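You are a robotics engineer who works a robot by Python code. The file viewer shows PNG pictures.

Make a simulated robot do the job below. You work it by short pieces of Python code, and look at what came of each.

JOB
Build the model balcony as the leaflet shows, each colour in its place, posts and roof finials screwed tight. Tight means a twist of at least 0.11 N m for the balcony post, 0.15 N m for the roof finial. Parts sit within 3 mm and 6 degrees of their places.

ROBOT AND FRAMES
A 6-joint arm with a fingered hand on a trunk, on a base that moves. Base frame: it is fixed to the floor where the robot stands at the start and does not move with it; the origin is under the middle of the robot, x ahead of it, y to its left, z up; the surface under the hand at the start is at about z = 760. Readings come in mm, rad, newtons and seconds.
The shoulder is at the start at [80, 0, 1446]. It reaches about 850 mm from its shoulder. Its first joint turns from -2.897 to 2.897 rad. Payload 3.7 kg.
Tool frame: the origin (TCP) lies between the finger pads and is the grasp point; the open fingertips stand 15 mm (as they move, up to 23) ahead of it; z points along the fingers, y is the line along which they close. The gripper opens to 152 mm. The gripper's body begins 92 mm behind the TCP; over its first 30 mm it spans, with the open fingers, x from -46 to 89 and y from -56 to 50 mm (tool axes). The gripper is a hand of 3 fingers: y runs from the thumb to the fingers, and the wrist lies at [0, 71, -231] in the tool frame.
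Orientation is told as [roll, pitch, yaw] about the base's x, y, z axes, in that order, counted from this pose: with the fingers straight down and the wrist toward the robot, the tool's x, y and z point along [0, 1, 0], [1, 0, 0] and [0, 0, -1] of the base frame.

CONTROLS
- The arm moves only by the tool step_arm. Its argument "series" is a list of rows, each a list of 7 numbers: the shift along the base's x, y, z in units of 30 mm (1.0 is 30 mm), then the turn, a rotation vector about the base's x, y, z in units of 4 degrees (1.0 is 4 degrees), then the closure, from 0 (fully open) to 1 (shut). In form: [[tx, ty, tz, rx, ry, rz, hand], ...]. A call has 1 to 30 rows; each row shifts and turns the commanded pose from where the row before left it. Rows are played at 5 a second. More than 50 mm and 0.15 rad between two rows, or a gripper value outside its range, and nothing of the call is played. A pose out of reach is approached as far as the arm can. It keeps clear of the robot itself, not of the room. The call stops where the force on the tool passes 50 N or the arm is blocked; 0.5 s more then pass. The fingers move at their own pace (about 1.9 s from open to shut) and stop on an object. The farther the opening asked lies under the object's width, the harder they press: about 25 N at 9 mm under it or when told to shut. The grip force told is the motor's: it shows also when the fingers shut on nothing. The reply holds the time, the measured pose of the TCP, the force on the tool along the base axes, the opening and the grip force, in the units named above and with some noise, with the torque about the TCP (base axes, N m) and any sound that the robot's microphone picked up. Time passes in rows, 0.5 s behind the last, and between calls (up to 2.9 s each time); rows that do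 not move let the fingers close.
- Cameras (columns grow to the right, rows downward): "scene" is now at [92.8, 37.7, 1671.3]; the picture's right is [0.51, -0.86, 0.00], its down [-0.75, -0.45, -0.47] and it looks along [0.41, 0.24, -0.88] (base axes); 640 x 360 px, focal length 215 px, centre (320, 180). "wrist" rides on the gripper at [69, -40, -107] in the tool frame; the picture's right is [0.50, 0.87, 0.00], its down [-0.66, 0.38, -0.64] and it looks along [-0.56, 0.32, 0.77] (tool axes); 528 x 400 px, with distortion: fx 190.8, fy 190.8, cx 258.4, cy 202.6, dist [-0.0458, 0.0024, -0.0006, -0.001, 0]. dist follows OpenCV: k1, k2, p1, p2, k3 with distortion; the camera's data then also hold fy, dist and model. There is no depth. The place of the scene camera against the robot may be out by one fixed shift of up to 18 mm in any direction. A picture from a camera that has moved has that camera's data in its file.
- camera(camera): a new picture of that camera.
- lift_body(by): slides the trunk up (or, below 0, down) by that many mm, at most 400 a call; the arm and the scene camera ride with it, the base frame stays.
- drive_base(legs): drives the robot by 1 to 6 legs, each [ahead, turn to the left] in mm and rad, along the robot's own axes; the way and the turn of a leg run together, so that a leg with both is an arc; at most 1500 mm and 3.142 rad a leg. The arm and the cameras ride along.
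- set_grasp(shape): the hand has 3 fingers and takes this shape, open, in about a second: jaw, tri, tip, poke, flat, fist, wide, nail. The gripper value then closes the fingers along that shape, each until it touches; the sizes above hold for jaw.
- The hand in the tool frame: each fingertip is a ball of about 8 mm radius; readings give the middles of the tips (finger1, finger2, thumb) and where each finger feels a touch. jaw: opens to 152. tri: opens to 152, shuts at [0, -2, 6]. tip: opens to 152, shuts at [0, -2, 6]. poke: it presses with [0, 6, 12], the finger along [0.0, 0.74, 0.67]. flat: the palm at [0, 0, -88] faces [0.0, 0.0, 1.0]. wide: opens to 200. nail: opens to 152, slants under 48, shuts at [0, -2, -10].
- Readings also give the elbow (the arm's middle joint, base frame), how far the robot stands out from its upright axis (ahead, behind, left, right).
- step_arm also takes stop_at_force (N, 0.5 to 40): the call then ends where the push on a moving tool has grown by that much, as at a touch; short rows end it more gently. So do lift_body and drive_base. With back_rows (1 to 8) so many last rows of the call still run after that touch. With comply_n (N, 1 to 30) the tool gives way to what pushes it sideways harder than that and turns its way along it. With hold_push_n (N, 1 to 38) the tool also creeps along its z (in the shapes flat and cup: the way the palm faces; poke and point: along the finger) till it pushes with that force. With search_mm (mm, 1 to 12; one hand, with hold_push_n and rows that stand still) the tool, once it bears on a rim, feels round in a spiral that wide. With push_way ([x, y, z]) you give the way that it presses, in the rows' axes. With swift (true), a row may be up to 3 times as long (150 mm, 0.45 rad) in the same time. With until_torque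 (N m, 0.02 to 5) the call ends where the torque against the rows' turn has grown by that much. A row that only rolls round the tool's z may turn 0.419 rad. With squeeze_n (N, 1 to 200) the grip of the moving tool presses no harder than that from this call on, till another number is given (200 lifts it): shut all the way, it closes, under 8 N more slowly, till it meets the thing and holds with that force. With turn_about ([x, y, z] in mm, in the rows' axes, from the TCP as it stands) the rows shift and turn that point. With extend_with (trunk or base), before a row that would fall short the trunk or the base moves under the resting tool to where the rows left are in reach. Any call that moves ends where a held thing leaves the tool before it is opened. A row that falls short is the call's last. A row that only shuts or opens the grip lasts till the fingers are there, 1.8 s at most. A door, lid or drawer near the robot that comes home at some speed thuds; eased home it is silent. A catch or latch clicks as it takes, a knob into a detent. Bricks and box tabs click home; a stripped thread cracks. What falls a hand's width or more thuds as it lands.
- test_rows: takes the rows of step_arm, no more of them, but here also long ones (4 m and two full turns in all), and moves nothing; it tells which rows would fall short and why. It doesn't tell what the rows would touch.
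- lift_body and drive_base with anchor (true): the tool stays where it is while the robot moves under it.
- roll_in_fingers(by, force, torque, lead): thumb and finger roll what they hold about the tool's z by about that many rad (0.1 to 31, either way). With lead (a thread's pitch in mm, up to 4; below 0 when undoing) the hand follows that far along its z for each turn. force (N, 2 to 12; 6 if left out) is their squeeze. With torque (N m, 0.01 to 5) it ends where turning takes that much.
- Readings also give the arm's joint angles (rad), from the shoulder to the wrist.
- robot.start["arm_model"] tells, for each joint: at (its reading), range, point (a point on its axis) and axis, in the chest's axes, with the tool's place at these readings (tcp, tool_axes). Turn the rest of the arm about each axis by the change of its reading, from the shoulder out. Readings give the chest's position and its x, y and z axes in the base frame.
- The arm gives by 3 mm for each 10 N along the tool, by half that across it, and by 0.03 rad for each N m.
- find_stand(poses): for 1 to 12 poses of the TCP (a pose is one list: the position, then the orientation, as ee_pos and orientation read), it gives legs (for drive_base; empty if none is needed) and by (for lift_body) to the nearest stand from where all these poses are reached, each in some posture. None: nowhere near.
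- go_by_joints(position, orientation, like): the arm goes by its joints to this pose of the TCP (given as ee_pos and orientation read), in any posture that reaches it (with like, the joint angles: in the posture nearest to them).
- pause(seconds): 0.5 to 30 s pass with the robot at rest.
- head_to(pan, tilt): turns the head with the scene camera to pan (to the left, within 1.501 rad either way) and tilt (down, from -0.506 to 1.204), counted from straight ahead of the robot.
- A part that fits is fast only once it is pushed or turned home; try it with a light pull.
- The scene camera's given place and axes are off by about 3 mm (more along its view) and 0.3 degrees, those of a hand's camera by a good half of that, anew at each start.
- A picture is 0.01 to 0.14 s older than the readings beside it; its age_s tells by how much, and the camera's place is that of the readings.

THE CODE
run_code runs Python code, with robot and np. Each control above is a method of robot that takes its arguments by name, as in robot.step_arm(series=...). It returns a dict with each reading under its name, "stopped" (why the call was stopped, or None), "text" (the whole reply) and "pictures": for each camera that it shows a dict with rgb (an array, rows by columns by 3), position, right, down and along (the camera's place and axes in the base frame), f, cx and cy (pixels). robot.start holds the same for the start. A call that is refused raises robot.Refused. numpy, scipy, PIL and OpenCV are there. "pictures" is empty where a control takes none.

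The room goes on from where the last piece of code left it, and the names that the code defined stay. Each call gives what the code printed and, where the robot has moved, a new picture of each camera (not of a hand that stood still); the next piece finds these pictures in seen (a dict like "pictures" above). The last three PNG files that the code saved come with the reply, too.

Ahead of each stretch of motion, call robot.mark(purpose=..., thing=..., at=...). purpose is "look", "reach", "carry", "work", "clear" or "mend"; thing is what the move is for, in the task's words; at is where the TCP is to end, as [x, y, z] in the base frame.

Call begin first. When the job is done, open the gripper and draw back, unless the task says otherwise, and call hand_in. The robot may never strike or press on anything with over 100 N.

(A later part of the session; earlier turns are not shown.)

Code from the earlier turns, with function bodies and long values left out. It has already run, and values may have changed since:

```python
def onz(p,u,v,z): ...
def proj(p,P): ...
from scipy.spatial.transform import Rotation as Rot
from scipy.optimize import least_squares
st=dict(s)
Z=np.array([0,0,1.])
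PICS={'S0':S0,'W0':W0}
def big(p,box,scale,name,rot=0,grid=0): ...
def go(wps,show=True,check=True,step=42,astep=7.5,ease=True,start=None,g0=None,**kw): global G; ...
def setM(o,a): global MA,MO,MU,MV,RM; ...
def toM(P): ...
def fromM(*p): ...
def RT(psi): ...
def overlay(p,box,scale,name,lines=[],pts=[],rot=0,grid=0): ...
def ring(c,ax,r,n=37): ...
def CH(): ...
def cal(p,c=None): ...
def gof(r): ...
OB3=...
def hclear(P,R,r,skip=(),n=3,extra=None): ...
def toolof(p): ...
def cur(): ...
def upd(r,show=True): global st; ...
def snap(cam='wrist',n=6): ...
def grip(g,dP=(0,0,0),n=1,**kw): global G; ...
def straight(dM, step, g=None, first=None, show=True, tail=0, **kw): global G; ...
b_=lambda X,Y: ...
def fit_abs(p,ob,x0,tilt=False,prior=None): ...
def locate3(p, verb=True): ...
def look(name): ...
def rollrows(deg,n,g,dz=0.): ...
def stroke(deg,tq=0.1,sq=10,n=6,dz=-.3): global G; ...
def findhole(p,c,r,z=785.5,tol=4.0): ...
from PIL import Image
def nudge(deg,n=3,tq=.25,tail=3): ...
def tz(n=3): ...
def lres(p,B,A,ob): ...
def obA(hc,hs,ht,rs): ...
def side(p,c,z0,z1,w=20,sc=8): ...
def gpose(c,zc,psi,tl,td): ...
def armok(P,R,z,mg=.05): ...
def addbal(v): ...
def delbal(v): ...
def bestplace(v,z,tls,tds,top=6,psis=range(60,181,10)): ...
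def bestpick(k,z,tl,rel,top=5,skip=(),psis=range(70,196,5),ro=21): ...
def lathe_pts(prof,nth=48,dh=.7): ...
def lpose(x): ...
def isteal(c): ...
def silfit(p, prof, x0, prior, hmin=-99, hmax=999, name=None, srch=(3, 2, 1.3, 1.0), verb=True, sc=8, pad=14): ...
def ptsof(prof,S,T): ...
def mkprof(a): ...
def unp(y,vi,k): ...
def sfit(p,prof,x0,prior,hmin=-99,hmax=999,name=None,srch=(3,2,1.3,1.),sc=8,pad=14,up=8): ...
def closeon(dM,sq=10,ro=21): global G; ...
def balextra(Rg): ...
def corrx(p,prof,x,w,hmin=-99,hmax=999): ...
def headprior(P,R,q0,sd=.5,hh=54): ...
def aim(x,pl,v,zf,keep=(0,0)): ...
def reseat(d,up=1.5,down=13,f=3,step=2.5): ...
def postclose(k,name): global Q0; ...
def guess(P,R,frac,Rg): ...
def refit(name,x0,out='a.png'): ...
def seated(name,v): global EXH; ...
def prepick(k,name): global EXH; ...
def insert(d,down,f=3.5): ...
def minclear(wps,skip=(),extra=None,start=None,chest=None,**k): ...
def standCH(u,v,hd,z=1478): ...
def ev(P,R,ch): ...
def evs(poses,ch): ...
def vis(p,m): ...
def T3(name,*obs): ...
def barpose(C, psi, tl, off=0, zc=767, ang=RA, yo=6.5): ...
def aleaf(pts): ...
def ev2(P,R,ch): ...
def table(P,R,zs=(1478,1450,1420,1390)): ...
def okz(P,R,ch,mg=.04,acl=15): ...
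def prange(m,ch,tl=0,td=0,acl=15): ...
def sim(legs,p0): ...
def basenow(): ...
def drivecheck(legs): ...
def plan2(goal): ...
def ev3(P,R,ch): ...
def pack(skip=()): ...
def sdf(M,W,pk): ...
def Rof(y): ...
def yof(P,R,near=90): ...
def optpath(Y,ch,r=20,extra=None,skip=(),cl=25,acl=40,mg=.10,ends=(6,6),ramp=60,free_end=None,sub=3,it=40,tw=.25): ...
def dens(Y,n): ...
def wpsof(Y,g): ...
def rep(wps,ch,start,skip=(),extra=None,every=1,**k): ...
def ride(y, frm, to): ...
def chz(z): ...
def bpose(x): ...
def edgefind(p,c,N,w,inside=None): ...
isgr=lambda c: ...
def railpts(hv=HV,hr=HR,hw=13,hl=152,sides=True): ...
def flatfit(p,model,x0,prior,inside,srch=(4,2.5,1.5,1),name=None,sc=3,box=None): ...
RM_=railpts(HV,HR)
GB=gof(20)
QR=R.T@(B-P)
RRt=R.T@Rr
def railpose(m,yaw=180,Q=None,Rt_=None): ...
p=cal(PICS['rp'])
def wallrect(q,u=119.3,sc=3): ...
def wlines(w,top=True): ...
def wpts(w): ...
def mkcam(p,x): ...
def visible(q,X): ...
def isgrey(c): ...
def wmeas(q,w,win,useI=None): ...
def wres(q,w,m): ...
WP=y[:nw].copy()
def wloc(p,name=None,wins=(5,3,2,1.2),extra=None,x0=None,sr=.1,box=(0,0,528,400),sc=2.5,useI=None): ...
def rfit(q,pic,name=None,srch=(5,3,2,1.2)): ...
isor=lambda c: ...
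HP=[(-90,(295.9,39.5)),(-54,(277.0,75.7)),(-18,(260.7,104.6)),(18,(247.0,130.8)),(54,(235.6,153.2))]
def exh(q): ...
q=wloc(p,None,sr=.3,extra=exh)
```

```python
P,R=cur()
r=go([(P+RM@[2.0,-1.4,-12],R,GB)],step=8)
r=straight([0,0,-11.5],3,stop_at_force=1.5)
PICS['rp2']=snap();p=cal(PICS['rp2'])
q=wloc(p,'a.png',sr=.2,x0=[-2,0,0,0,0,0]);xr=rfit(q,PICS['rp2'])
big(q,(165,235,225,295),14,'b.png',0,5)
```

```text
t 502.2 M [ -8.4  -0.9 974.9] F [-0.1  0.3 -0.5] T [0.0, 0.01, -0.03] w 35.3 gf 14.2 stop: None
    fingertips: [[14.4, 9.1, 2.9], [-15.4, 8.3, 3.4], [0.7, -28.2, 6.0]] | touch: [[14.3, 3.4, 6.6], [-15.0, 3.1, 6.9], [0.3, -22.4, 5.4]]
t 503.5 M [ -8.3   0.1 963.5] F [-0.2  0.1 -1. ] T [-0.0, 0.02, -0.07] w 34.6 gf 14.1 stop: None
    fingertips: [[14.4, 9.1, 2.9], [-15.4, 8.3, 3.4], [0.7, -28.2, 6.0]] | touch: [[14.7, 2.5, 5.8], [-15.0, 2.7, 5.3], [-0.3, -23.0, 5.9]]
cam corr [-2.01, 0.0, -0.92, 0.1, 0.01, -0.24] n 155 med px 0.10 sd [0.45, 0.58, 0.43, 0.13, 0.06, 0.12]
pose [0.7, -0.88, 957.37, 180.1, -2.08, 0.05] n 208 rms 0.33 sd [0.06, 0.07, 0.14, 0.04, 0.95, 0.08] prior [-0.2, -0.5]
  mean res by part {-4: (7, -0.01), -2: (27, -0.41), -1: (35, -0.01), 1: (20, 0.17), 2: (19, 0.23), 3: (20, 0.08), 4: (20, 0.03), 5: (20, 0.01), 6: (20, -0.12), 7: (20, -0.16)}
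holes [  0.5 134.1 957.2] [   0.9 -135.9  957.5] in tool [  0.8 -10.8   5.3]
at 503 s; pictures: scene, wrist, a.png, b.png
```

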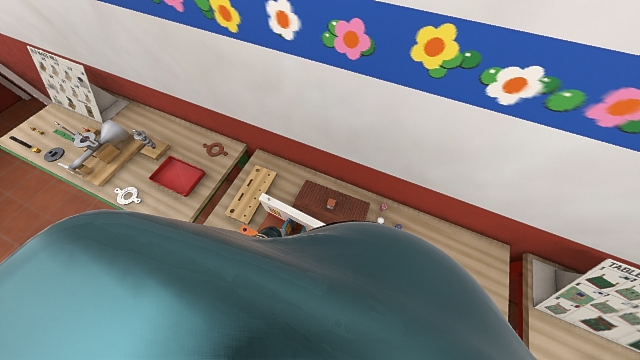

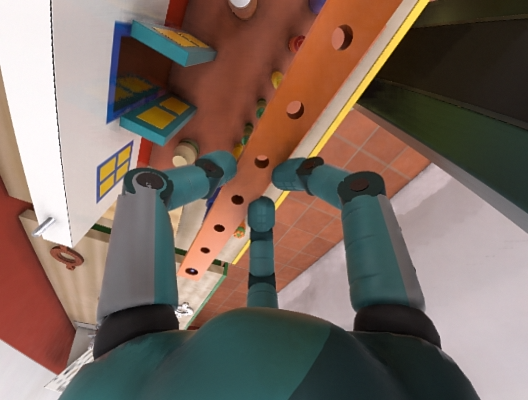

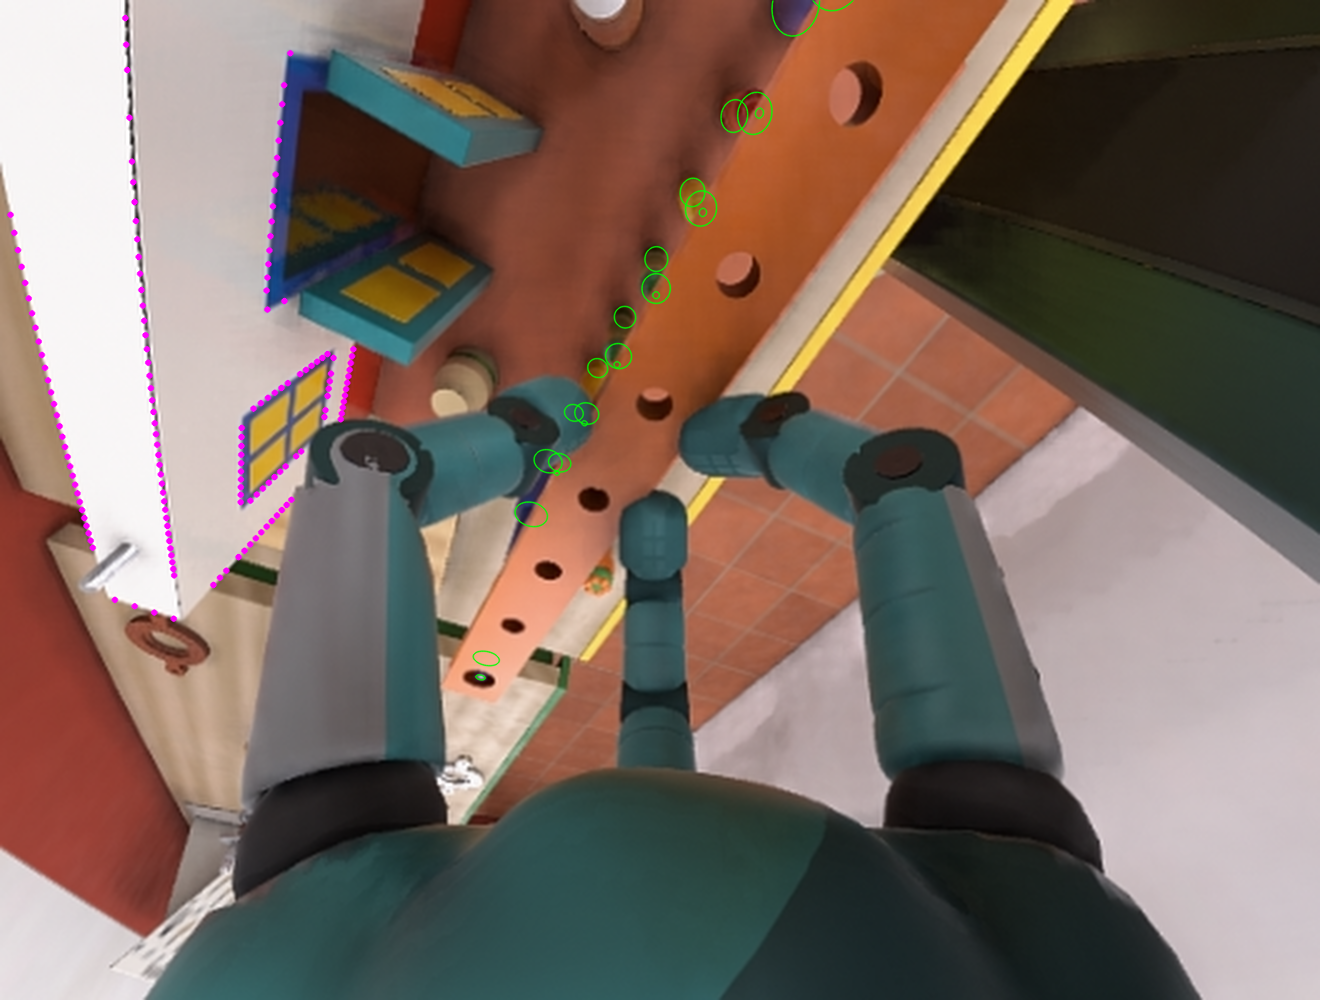

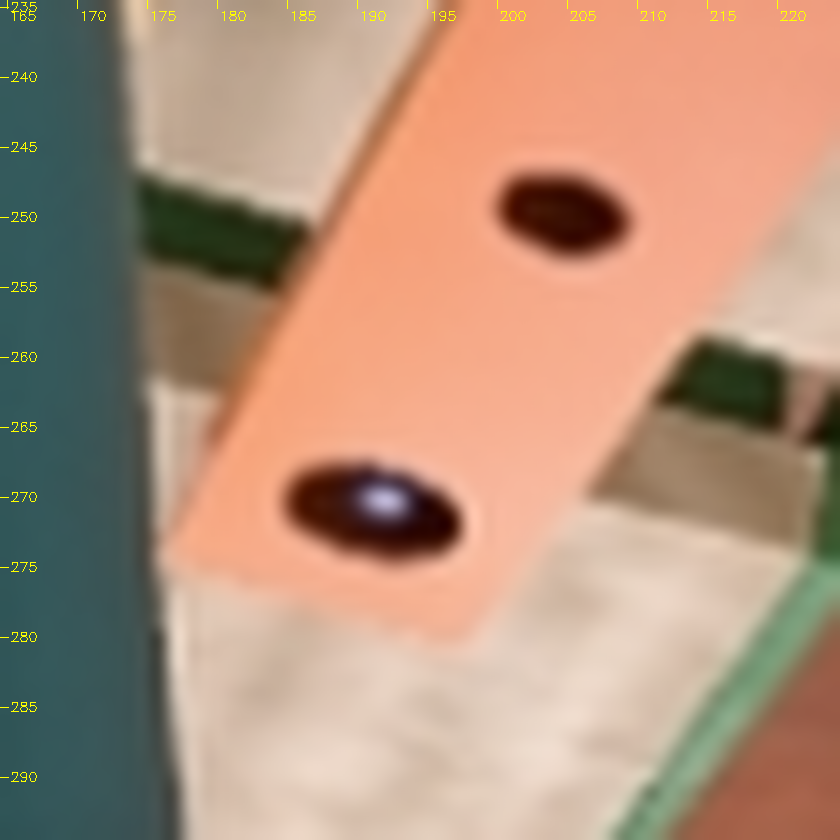

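```python
r=straight([0,0,-14],2.5,first=[-.6,.7,0],stop_at_force=2)
PICS['rp3']=snap();p=cal(PICS['rp3'])
q=wloc(p,None,sr=.2,x0=[-2,0,0,0,0,0]);xr=rfit(q,PICS['rp3'])
big(q,(165,245,225,305),12,'b.png',0,5)
```

```text
t 505.4 M [ -7.6  -0.2 948.9] F [-0.8  0.2 -1.2] T [-0.02, 0.01, 0.01] w 34.6 gf 14.3 stop: None
    fingertips: [[14.4, 9.1, 2.9], [-15.4, 8.3, 3.4], [0.7, -28.2, 6.0]] | touch: [[15.6, 3.5, 5.8], [-14.8, 2.7, 6.0], [-0.7, -23.0, 5.8]]
cam corr [-2.34, 0.37, 0.63, 0.03, 0.08, -0.21] n 140 med px 0.10 sd [0.5, 0.5, 0.43, 0.13, 0.07, 0.11]
pose [0.89, -0.84, 944.38, 179.99, -2.09, 0.7] n 191 rms 0.40 sd [0.06, 0.07, 0.14, 0.05, 1.01, 0.11] prior [-0.2, -0.5]
  mean res by part {-4: (3, -0.06), -2: (27, -0.62), -1: (36, -0.01), 1: (19, 0.23), 2: (20, 0.28), 3: (20, 0.05), 4: (20, 0.04), 5: (20, 0.03), 6: (20, -0.13), 7: (6, -0.21)}
holes [  0.9 134.1 942.7] [   0.9 -135.8  946. ] in tool [  0.8 -10.9   5.4]
at 505 s; pictures: scene, wrist, b.png
```

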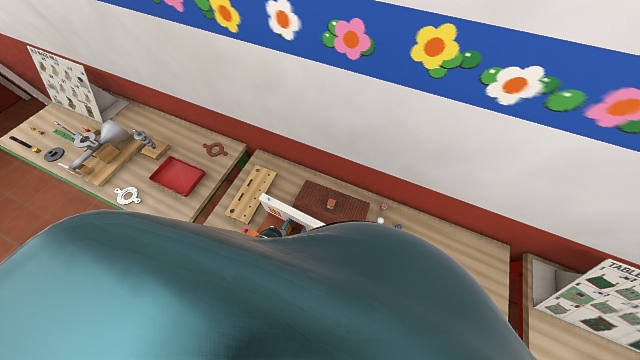

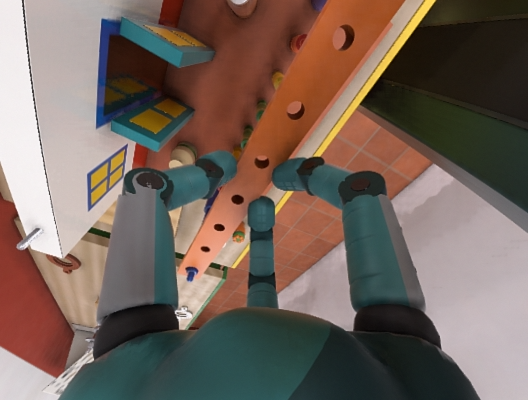

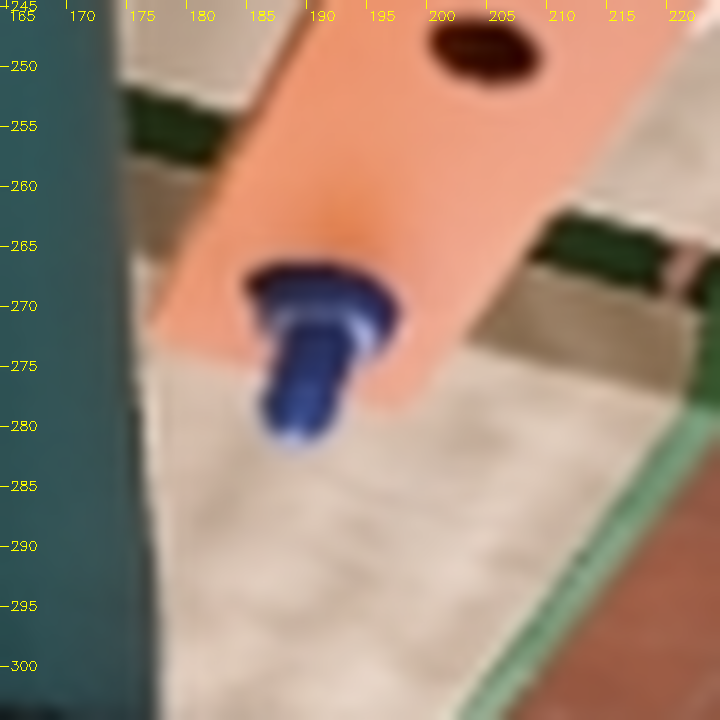

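```python
rows=[[*(RM@np.array([-.7,.5,-3])/30).tolist(),*(RM@np.array([.55,0,0])/4).tolist(),GB]]+[[0,0,-5/30,0,0,0,GB]]*15
r=upd(robot.step_arm(series=rows,stop_at_force=3))
PICS['rp4']=snap();p=cal(PICS['rp4'])
q=wloc(p,'a.png',sr=.2,x0=[-2,0,0,0,0,0]);xr=rfit(q,PICS['rp4'])
```

```text
t 509.1 M [ -8.9   0.6 871.3] F [-0.3 -0.6 -1.4] T [-0.05, 0.05, 0.0] w 35.1 gf 13.9 stop: None
    fingertips: [[14.4, 9.1, 2.9], [-15.4, 8.3, 3.4], [0.7, -28.2, 6.0]] | touch: [[14.9, 2.3, 5.9], [-14.9, 3.0, 6.1], [-0.3, -23.0, 6.5]]
cam corr [-1.46, 0.69, 0.4, -0.06, 0.09, -0.06] n 63 med px 0.09 sd [0.99, 0.77, 0.68, 0.17, 0.2, 0.13]
pose [0.13, 0.55, 866.67, -179.98, -1.01, -0.38] n 191 rms 0.32 sd [0.06, 0.07, 0.15, 0.05, 0.89, 0.12] prior [-0.2, 0.0]
  mean res by part {-4: (2, -0.07), -2: (36, -0.28), -1: (35, -0.01), 1: (20, 0.29), 2: (20, 0.21), 3: (17, 0.1), 4: (20, 0.01), 5: (20, 0.02), 6: (20, -0.12), 7: (1, -0.3)}
holes [  0.1 135.6 867.6] [   0.2 -134.4  865.8] in tool [  0.8 -10.6   5.3]
at 509 s; pictures: scene, wrist, a.png
```

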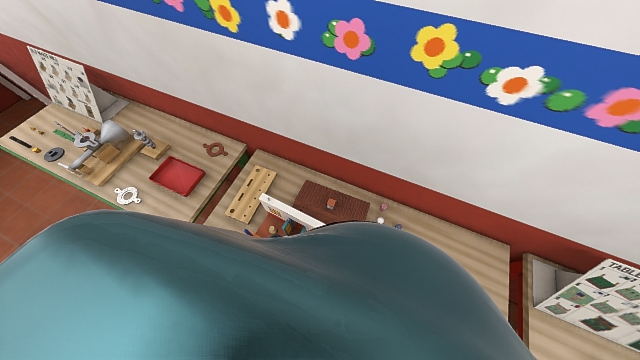

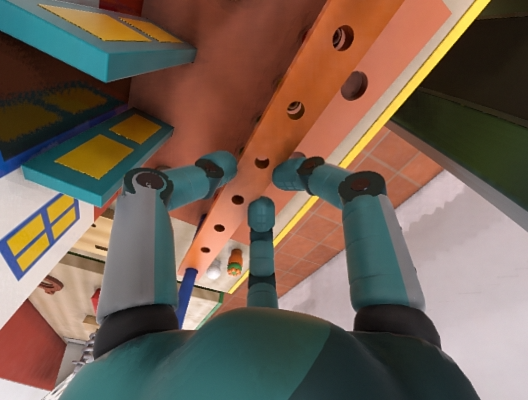

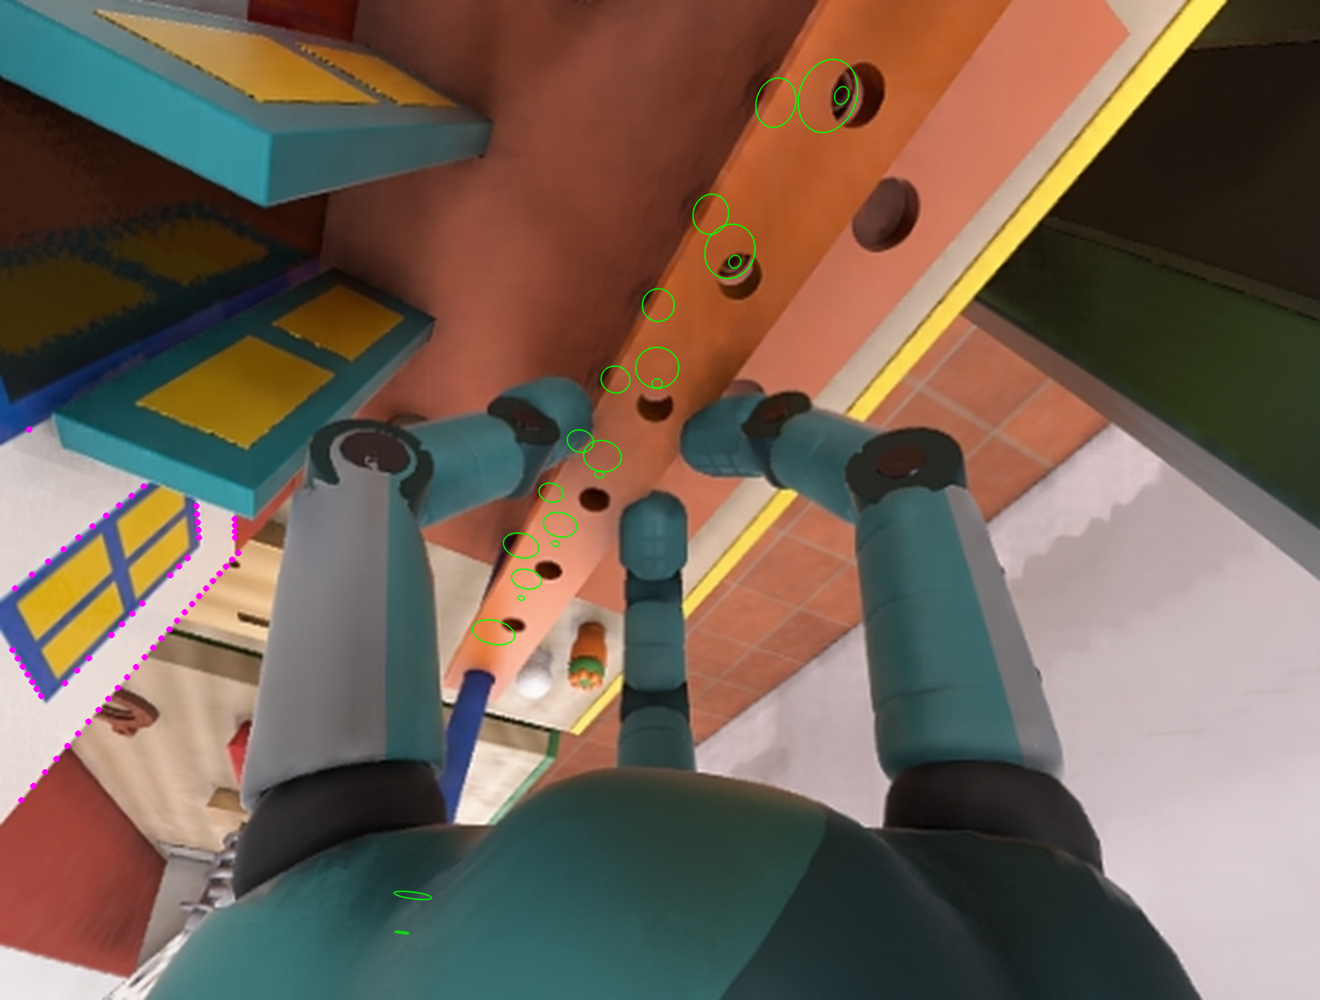

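```python
r=straight([0,0,-15],2.5,first=[0,-.3,0],stop_at_force=3)
PICS['rp5']=snap();p=cal(PICS['rp5'])
q=wloc(p,None,sr=.15,x0=[-1.5,0,0,0,0,0]);xr=rfit(q,PICS['rp5'])
Image.fromarray(p['rgb'][:320,150:400]).resize((1000,1280),Image.LANCZOS).save('a.png')
```

```text
t 511.0 M [ -9.7   0.5 860. ] F [ 0.1 -0.   0.3] T [0.02, -0.01, 0.0] w 35.7 gf 14.1 stop: stopped in row 7: the force on the tool changed by as much as was asked; the commanded pose now lies on the row's line, as far along as the tool got
    fingertips: [[14.4, 9.1, 2.9], [-15.4, 8.3, 3.4], [0.7, -28.2, 6.0]] | touch: [[15.2, 3.8, 5.9], [-15.3, 2.6, 7.3], [-0.3, -23.2, 5.6]] | stopped in row 7: the force on the tool changed by as much as was asked; the commanded pose now lies on the row's line, as far along as the tool got
cam corr [-1.99, 0.02, 1.09, -0.05, 0.05, -0.03] n 42 med px 0.09 sd [1.06, 1.07, 1.03, 0.15, 0.16, 0.15]
pose [-1.06, -0.29, 856.46, 179.83, -0.95, -0.05] n 199 rms 0.29 sd [0.06, 0.07, 0.15, 0.05, 0.85, 0.11] prior [0.0, 0.1]
  mean res by part {-4: (2, 0.04), -2: (37, -0.24), -1: (35, 0.0), 1: (20, 0.29), 2: (20, 0.16), 3: (20, 0.08), 4: (20, 0.02), 5: (20, 0.01), 6: (20, -0.12), 7: (5, -0.12)}
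holes [ -0.6 134.7 856.6] [  -1.5 -135.3  856.3] in tool [  0.8 -10.6   4.9]
at 511 s; pictures: scene, wrist, a.png
```

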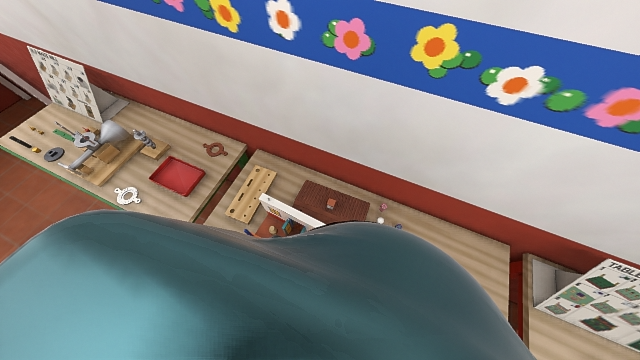

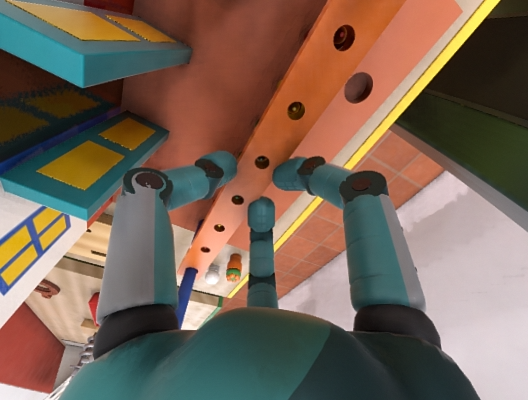

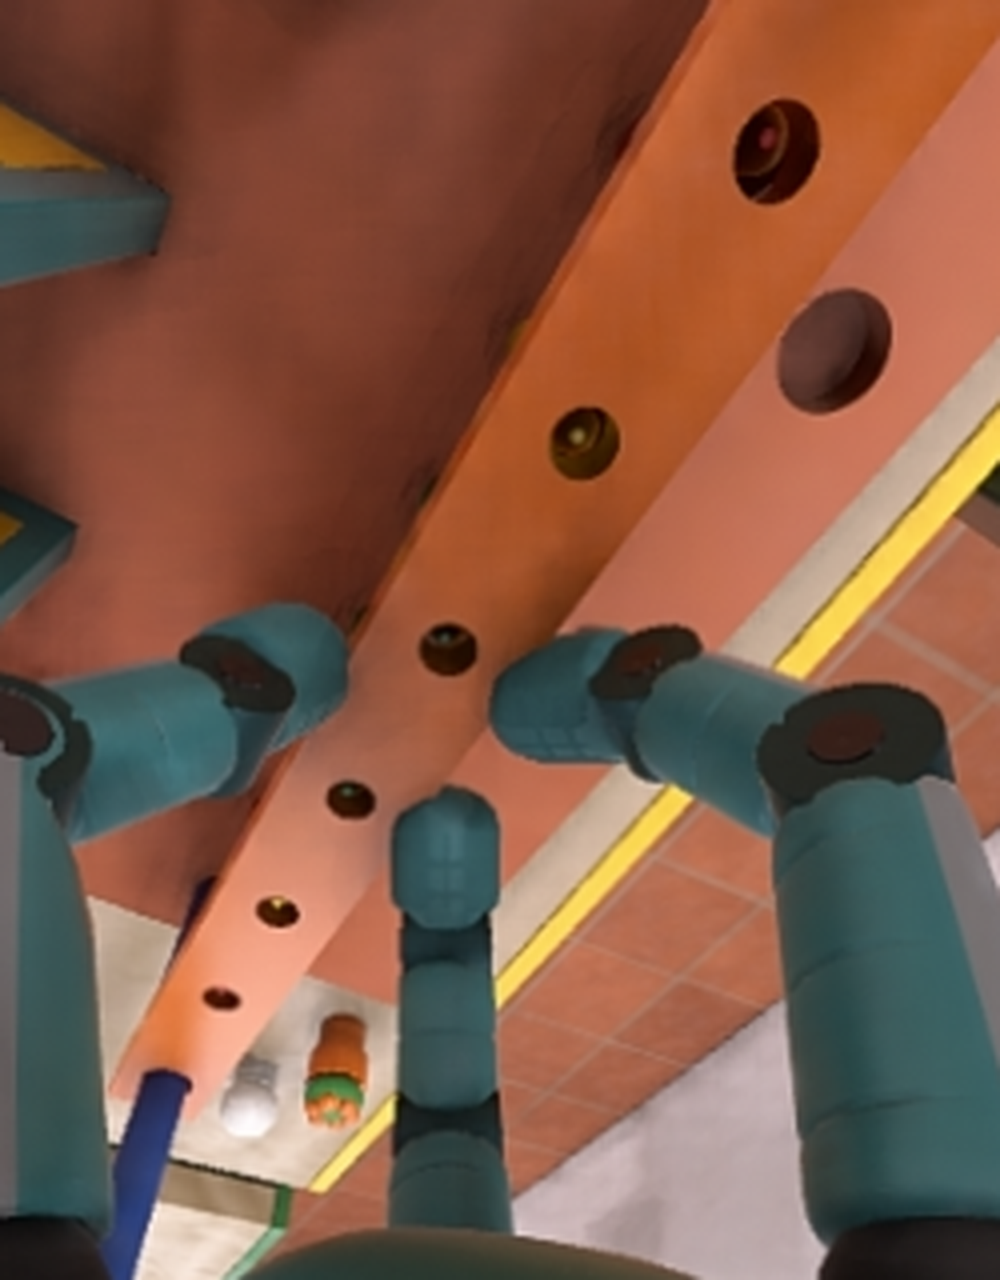

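```python
robot.mark(purpose='clear',thing='handrail',at=fromM(-5,0,960).round().tolist())
r=grip(gof(31),n=0)
PICS['rp6']=snap();p=cal(PICS['rp6']);q=wloc(p,None,sr=.15,x0=[-1.5,0,0,0,0,0]);xr=rfit(q,PICS['rp6'])
OB3['railP']=('b',(0,0,850),(13,152,5.3),0)
BM_=railpts([135,-135],[4.3,4.3],10.5,152)
for k in('rh','rl3','rg2'):
    xb=flatfit(cal(PICS[k]),BM_,[261,-420,769,8.1,0,0],lambda x:np.r_[(x[2]-769.3)/.5,x[4:]/.2],isgr,name='a.png' if k=='rl3' else None,sc=4,srch=(8,5,3,2,1.2))
```

```text
t 512.3 M [ -9.7   0.1 859.8] F [0.1 0.5 0.2] T [0.0, -0.02, -0.01] w 45.4 gf 0.0 stop: None
    mean force: [-0.26, -0.06, 0.14] | fingertips: [[23.6, 14.3, 5.0], [-23.9, 13.8, 5.2], [-0.1, -32.4, 5.7]]
cam corr [-2.06, -0.01, 1.13, -0.04, 0.04, -0.03] n 42 med px 0.06 sd [1.04, 1.05, 1.03, 0.15, 0.16, 0.15]
pose [-0.44, -0.48, 856.34, 179.91, -1.13, -0.07] n 206 rms 0.29 sd [0.05, 0.07, 0.15, 0.04, 0.84, 0.11] prior [0.0, -0.0]
  mean res by part {-4: (2, 0.1), -2: (40, -0.18), -1: (39, -0.04), 1: (20, 0.26), 2: (20, 0.22), 3: (20, 0.07), 4: (20, 0.03), 5: (20, 0.05), 6: (20, -0.08), 7: (5, -0.12)}
holes [ -0.2 134.5 856.5] [  -0.7 -135.5  856.2] in tool [  0.7 -11.3   4.9]
pose [260.76, -419.92, 770.37, 8.74, -0.41, 0.82] n 87 rms 0.19 sd [0.37, 0.75, 0.79, 0.3, 0.94, 0.48] prior [2.1, -2.0, 4.1]
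  mean res by part {-4: (3, 0.17), -2: (28, -0.2), -1: (36, -0.17), 0: (20, 0.06)}
pose [261.33, -420.23, 769.36, 8.35, -1.6, 0.1] n 90 rms 0.24 sd [0.23, 0.31, 0.38, 0.14, 0.86, 0.21] prior [0.1, -8.0, 0.5]
  mean res by part {-4: (4, 0.2), -3: (4, 0.44), -2: (29, -0.2), -1: (33, -0.17), 0: (20, 0.16)}
pose [259.75, -422.17, 769.81, 8.65, -0.85, 0.68] n 106 rms 0.15 sd [0.3, 0.65, 0.53, 0.25, 0.83, 0.33] prior [1.0, -4.3, 3.4]
  mean res by part {-4: (6, -0.0), -2: (33, -0.15), -1: (33, -0.14), 0: (15, 0.02), 1: (19, -0.07)}
at 512 s; pictures: scene, wrist, a.png
```

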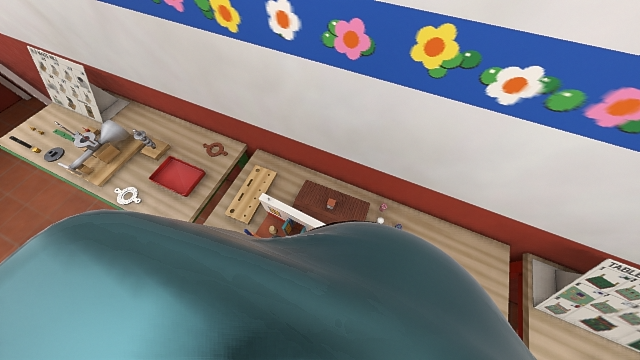

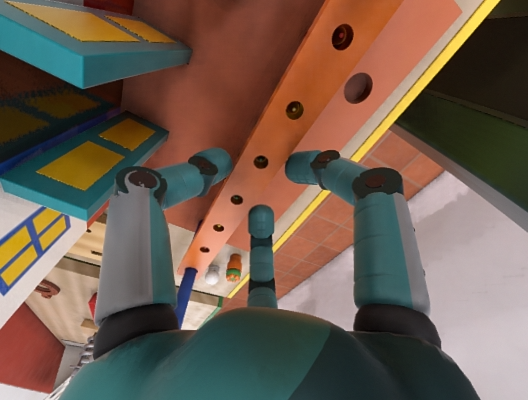

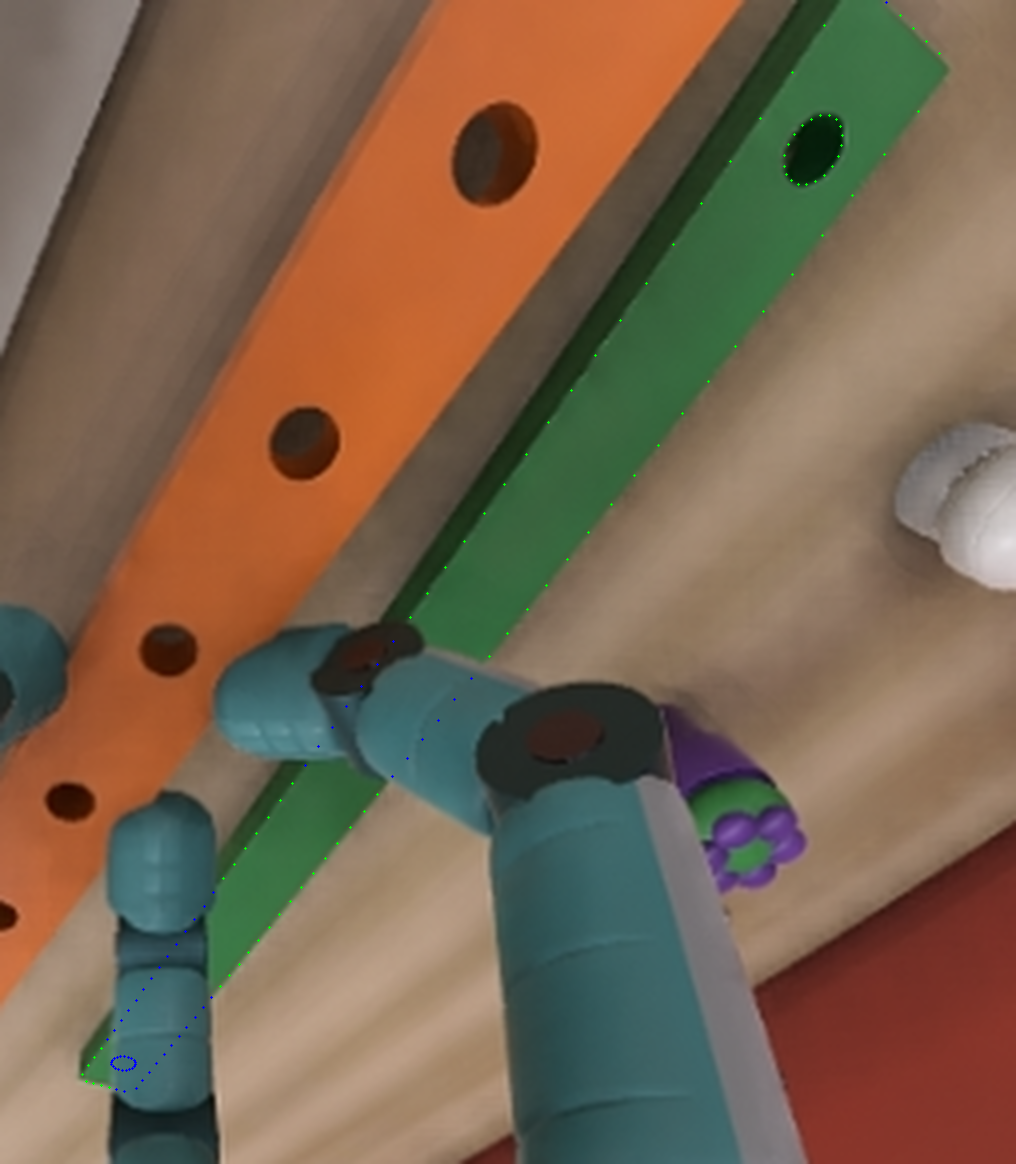

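```python
pd2=cal(PICS['d2']);pl3=cal(PICS['rl3']);prg2=cal(PICS['rg2']);prh=cal(PICS['rh'])
T3('purple top',(pd2,323,78.7),(pl3,409.3,213),(cal(PICS['rg']),446,243))
T3('fin2 ball',(pd2,356.2,108.8),(pl3,485,127),(prh,492.5,118))
print('pink top',toM(onz(pd2,331.5,137,808)))
BC=np.array([261,-420.5]);BA_=8.4;OB3['beam']=('b',(*BC,764),(11,152,5),BA_)
for psi,off in((0,0),(0,15),(60,0),(300,0)):
    P_,R_=barpose(BC,psi,0,off,768,BA_,7)
    print(psi,off,hclear(P_,R_,30,('table','plate','beam'),3));print('    ',[(z,ev3(P_,R_,chz(z))) for z in (1460,1445,1430,1415,1400,1390,1380,1370)])
print([(ps,ev3(fromM(0,0,981),RT(ps),chz(1479))) for ps in(180,230,235,240,300)])
```

```text
purple top [ 329.  -371.8  799.9] [2.7, 2.0, 1.1]
fin2 ball [ 324.9 -293.3  780.8] [3.3, 1.8, 1.8]
pink top [ 380.2 -286.7  808. ]
0 0 [(13, 'purple', 'f0_1'), (56, 'fin2', 'f0_1'), (62, 'wedge1', 'f2_1')]
     [(1460, '   OUT   '), (1445, '   OUT   '), (1430, '   OUT   '), (1415, '   OUT   '), (1400, '0.06/e295/l69'), (1390, '0.19/e284/l47'), (1380, '0.13/e277/l30'), (1370, '0.07/e271/l15')]
0 15 [(20, 'purple', 'f0_1'), (45, 'fin2', 'f0_1'), (61, 'wedge1', 'f2_1')]
     [(1460, '   OUT   '), (1445, '   OUT   '), (1430, '   OUT   '), (1415, '-0.08/e306/l92'), (1400, '0.19/e282/l53'), (1390, '0.14/e274/l36'), (1380, '0.08/e268/l21'), (1370, '0.03/e263/l7')]
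60 0 [(16, 'purple', 'f1_1'), (39, 'wedge5', 'cam'), (41, 'wedge4', 'cam')]
     [(1460, '0.23/e238/l48'), (1445, '0.39/e224/l32'), (1430, '0.51/e214/l18'), (1415, '0.61/e206/l6'), (1400, '0.56/e201/l-6'), (1390, '0.52/e198/l-14'), (1380, '0.49/e195/l-22'), (1370, '0.46/e193/l-29')]
300 0 [(16, 'purple', 'f0_1'), (74, 'wedge1', 'f2_1'), (75, 'wedge0', 'f2_1')]
     [(1460, '   OUT   '), (1445, '   OUT   '), (1430, '   OUT   '), (1415, '   OUT   '), (1400, '0.07/e276/l54'), (1390, '0.11/e266/l39'), (1380, '0.04/e260/l27'), (1370, '-0.01/e255/l15')]
[(180, '0.13/e81/l153'), (230, '0.25/e70/l175'), (235, '0.24/e66/l178'), (240, '0.14/e62/l182'), (300, '0.30/e46/l172')]
at 512 s; pictures: none, as the robot has not moved
```

```python
OB3['purple']=('c',(329,-372),14,758,806);OB3['fin2']=('c',(325,-293),14,758,795);OB3['pink']=('c',(384,-285),14,758,806)
Pg,Rg=barpose(BC,60,0,0,768,BA_,5.5);print([(z,ev3(Pg,Rg,chz(z))) for z in (1475,1470,1465,1460)])
yg=yof(Pg+[0,0,50],Rg,60);P,R=cur();ys=yof(P+[0,0,30],R,180)
Y=dens([ys,[20,-10,985,165,5,5],[140,-100,1030,135,15,5],[260,-260,1000,100,18,-8],[275,-380,910,75,5,-3],yg],10)
Yb=optpath(Y,CH(),r=30,ends=(15,20),mg=.09,cl=35,it=50)
g29=gof(29.5)
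wps=[(P+[0,0,30],R,gof(31))]+wpsof(Yb[1:],g29);rep(wps,CH(),None,every=2,astep=8.2,step=45)
```

```text
[(1475, '-0.06/e269/l73'), (1470, '0.07/e255/l63'), (1465, '0.15/e247/l56'), (1460, '0.22/e240/l50')]
cost 8.7 in 24 s
0 [-10, 0, 885, 180, 1, 1] lim 0.38 dq 0.00 e85 (142, 'postR') [(17, 'railP', 'f2_2'), (24, 'b-18p', 'f0_2')]
2 [30, -28, 959, 166, 5, 3] lim 0.16 dq 0.14 e79 (159, 'wedge9') [(39, 'wall', 'f2_1'), (51, 'shR', 'f2_2')]
4 [85, -69, 1014, 150, 9, 4] lim 0.08 dq 0.15 e60 (170, 'wedge9') [(42, 'wsR', 'f2_2'), (46, 'wall', 'f2_2')]
6 [140, -120, 1037, 134, 12, 2] lim 0.10 dq 0.17 e47 (179, 'wedge9') [(36, 'wsR', 'f0_2'), (59, 'wall', 'f0_2')]
8 [193, -180, 1027, 117, 13, -1] lim 0.18 dq 0.18 e53 (157, 'leaf') [(48, 'leaf', 'f0_1'), (56, 'wall', 'f0_2')]
10 [236, -250, 992, 102, 12, -3] lim 0.30 dq 0.15 e78 (119, 'leaf') [(57, 'leaf', 'f0_1'), (86, 'wall', 'f0_1')]
12 [259, -320, 941, 88, 9, -3] lim 0.40 dq 0.16 e117 (86, 'leaf') [(44, 'leaf', 'cam'), (97, 'wedge9', 'cam')]
14 [261, -382, 876, 76, 4, -2] lim 0.52 dq 0.22 e165 (64, 'leaf') [(46, 'leaf', 'cam'), (62, 'purple', 'f1_2')]
16 [256, -421, 824, 68, 0, 0] lim 0.50 dq 0.16 e215 (64, 'leaf') [(37, 'purple', 'f1_2'), (41, 'beam', 'f0_2')]
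at 512 s; pictures: none, as the robot has not moved
```

```python
robot.mark(purpose='reach',thing='beam',at=Pg.round().tolist())
r=go(wps,astep=8.2,step=45);print(st['chest position'])
PICS['bh']=snap();p=cal(PICS['bh'])
BM_=railpts([135,-135],[4.4,4.4],10.9,152)
xb=flatfit(p,BM_,[*BC,769.3,BA_,0,0],lambda x:np.r_[(x[2]-769.3)/1.5,x[4:]/.3],isgr,name='a.png',sc=2.5,srch=(8,5,3,2,1.2),box=(0,0,528,400))
P,R=toolof(PICS['bh']);B,Rr=bpose(xb);print('beam centre - tcp',(B-P)@RM,yof(P,R,60))
```

```text
t 516.8 M [ 256.1 -420.6  823.4] F [ 0.1 -1.2 -0.1] T [-0.01, 0.01, 0.02] w 43.3 gf 0.0 stop: None
    fingertips: [[25.6, 15.1, 6.6], [-25.9, 14.7, 5.7], [0.6, -30.0, 5.7]]
[441.6, -118.3, 1479.2]
pose [261.02, -421.65, 769.33, 8.46, 0.05, 0.06] n 103 rms 0.16 sd [0.13, 0.57, 0.15, 0.14, 0.3, 0.26] prior [0.0, 0.2, 0.2]
  mean res by part {-4: (6, 0.17), -3: (6, 0.13), -2: (38, 0.05), -1: (13, -0.0), 0: (20, -0.09), 1: (20, -0.07)}
beam centre - tcp [  4.9  -1.1 -54.1] [ 256.1 -420.6  823.4   68.8    0.1    0.4]
at 517 s; pictures: scene, wrist, a.png
```

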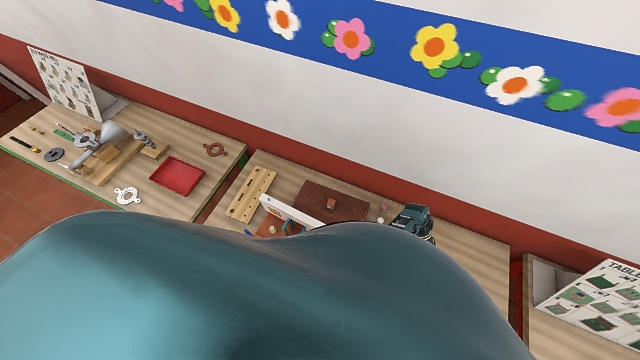

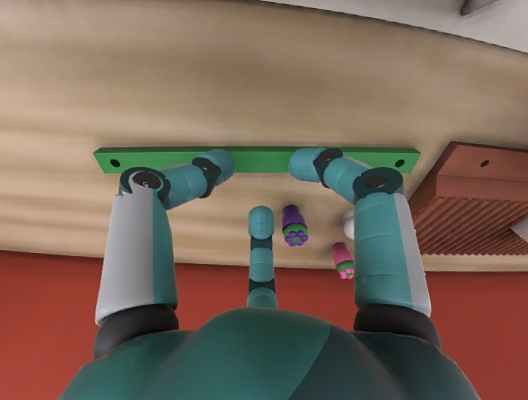

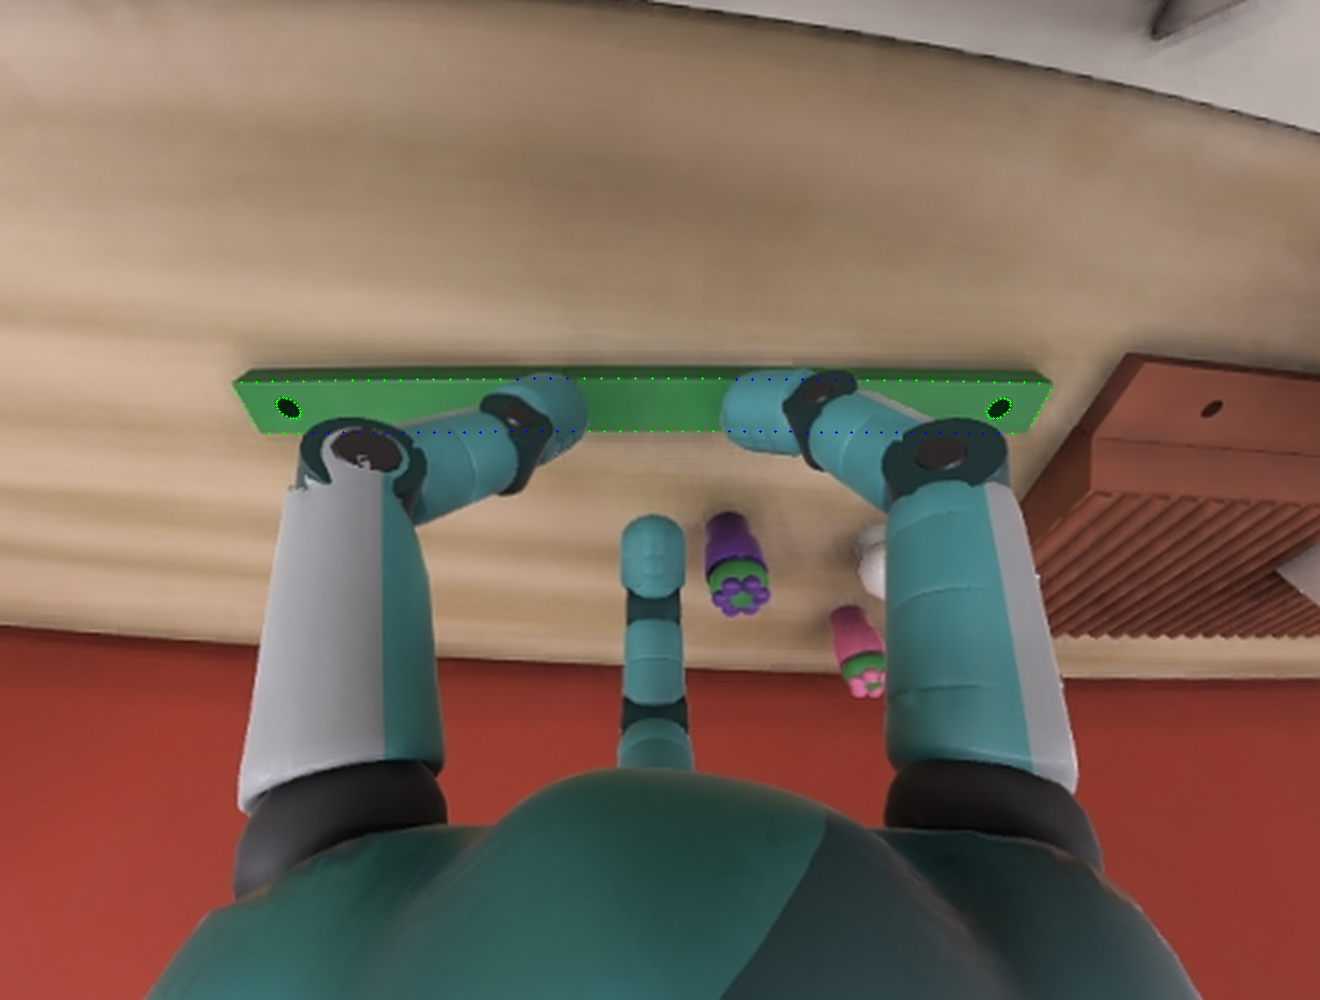

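```python
r=upd(robot.lift_body(by=-17),False)
r=straight([0,0,-37],5,first=[-2.1,-1.3,0],stop_at_force=3)
PICS['bg']=snap();p=cal(PICS['bg'])
xb=flatfit(p,BM_,xb,lambda x:np.r_[(x[2]-769.3)/1.5,x[4:]/.3],isgr,name='a.png',sc=2.5,srch=(5,3,2,1.2),box=(0,100,528,300))
P,R=toolof(PICS['bg']);B,Rr=bpose(xb);print('beam centre - tcp',(B-P)@RM,yof(P,R,60))
```

```text
t 520.0 M [ 252.8 -422.1  775.1] F [-0.6 -0.6  2.2] T [-0.05, -0.01, 0.04] w 43.3 gf 0.1 stop: stopped in row 9: the force on the tool changed by as much as was asked; the commanded pose now lies on the row's line, as far along as the tool got
    fingertips: [[25.6, 15.1, 6.6], [-25.9, 14.7, 5.7], [0.4, -28.9, 6.0]] | touch: [[27.2, 12.4, 16.3], -, [-1.0, -31.9, 16.3]] | stopped in row 9: the force on the tool changed by as much as was asked; the commanded pose now lies on the row's line, as far along as the tool got
pose [260.01, -420.73, 769.15, 8.3, -0.02, -0.06] n 110 rms 0.14 sd [0.14, 0.63, 0.09, 0.17, 0.26, 0.21] prior [-0.1, -0.1, -0.2]
  mean res by part {-4: (6, 0.23), -3: (6, 0.13), -2: (27, -0.04), -1: (31, -0.0), 0: (20, -0.01), 1: (20, -0.03)}
beam centre - tcp [ 7.2  1.4 -6. ] [ 252.8 -422.1  775.1   68.7    0.1    0.3]
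at 520 s; pictures: scene, wrist, a.png
```

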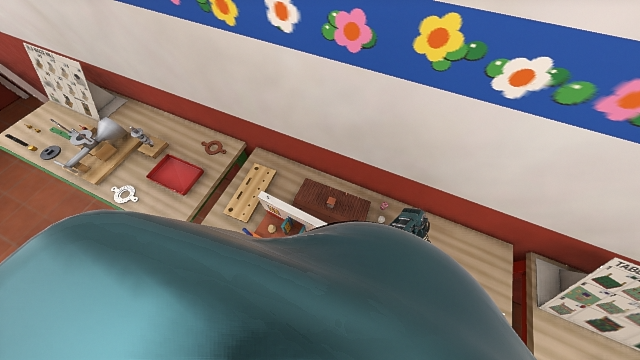

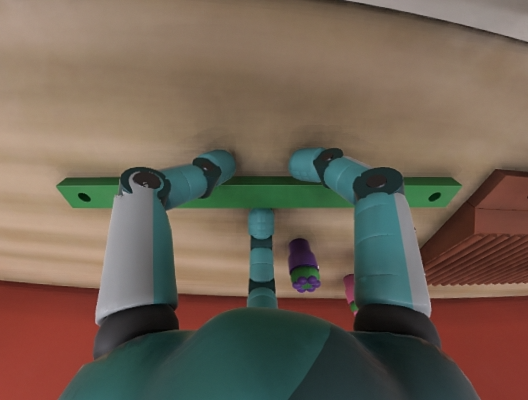

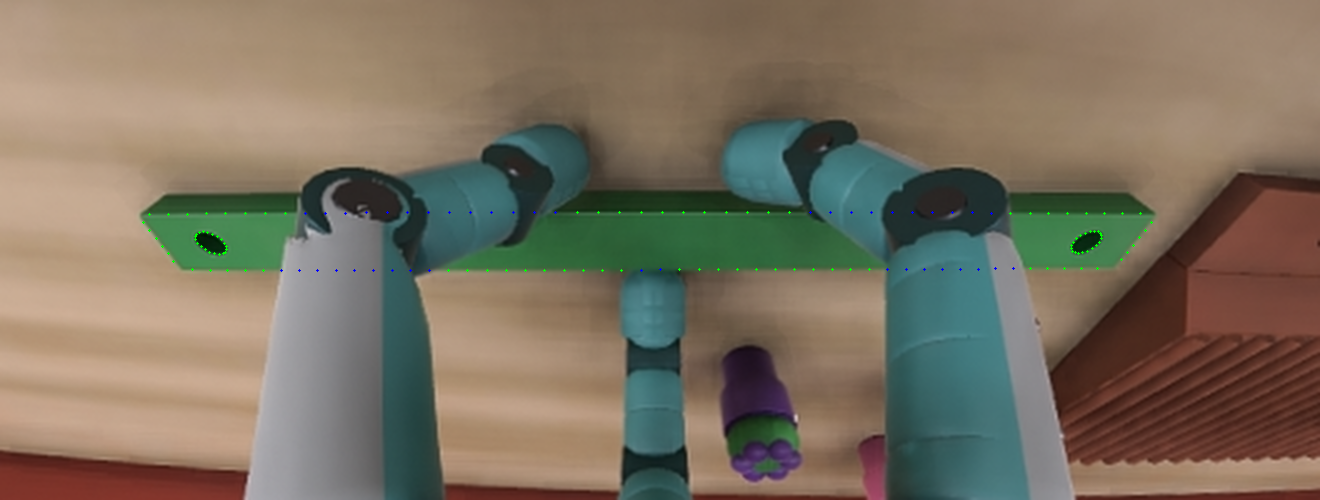

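```python
r=upd(robot.step_arm(series=[[0,0,0,0,0,0,g29]]*2,hold_push_n=5))
GB=gof(17.5)
r=upd(robot.step_arm(series=[[0,0,0,0,0,0,GB]]*3,squeeze_n=14));G=GB
if r['grasp_force']>8:
    robot.mark(purpose='carry',thing='beam',at=fromM(0,0,962).round().tolist())
    r=upd(robot.lift_body(by=17))
PICS['bl']=snap();p=cal(PICS['bl'])
xb=flatfit(p,BM_,xb+[0,0,16,0,0,0],lambda x:np.r_[(x[2]-785)/5,x[4:]/5],isgr,name='a.png',sc=2.5,srch=(6,4,3,2,1.2),box=(0,100,528,300))
P,R=toolof(PICS['bl']);B,Rr=bpose(xb);print('beam centre in tool',R.T@(B-P),(B-P)@RM)
```

```text
t 520.7 M [ 253.4 -421.1  775.7] F [-1.8 -0.4  5.9] T [-0.03, 0.1, 0.01] w 43.5 gf 0.2 stop: None
    mean force: [-0.43, -0.44, 3.36] | fingertips: [[25.6, 15.1, 6.6], [-25.9, 14.7, 5.7], [-0.6, -30.2, 5.3]] | touch: [[25.4, 14.2, 16.5], [-26.4, 12.9, 17.1], [-1.3, -31.9, 14.9]]
t 521.7 M [ 254.6 -422.5  774.7] F [ 0.7 -0.7  3.3] T [-0.03, -0.1, -0.02] w 31.3 gf 13.9 stop: None
    mean force: [-0.42, -0.28, 4.95] | fingertips: [[13.5, 8.3, 3.0], [-21.2, 11.9, 4.8], [-0.4, -18.0, 3.0]] | touch: [[9.5, 11.1, 6.7], [-16.8, 9.8, 6.9], [-5.3, -15.6, 3.0]]
t 522.6 M [ 254.7 -422.4  790.2] F [0.1 0.2 0. ] T [-0.02, -0.02, 0.04] w 30.4 gf 13.7 stop: None
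    fingertips: [[13.5, 8.3, 3.0], [-22.1, 13.6, 5.7], [-0.4, -17.3, 3.1]] | touch: [[8.8, 10.3, 6.9], [-17.1, 10.7, 5.1], [-5.0, -13.9, 4.1]]
pose [261.91, -421.82, 785.77, 7.73, 3.85, -0.19] n 104 rms 0.12 sd [0.15, 0.81, 0.09, 0.23, 0.48, 0.26] prior [0.2, 0.8, -0.0]
  mean res by part {-4: (6, 0.11), -3: (6, 0.11), -2: (23, -0.02), -1: (29, 0.01), 0: (20, -0.06), 1: (20, -0.02)}
beam centre in tool [-6.5  3.1  4.5] [ 7.2  0.6 -4.5]
at 523 s; pictures: scene, wrist, a.png
```

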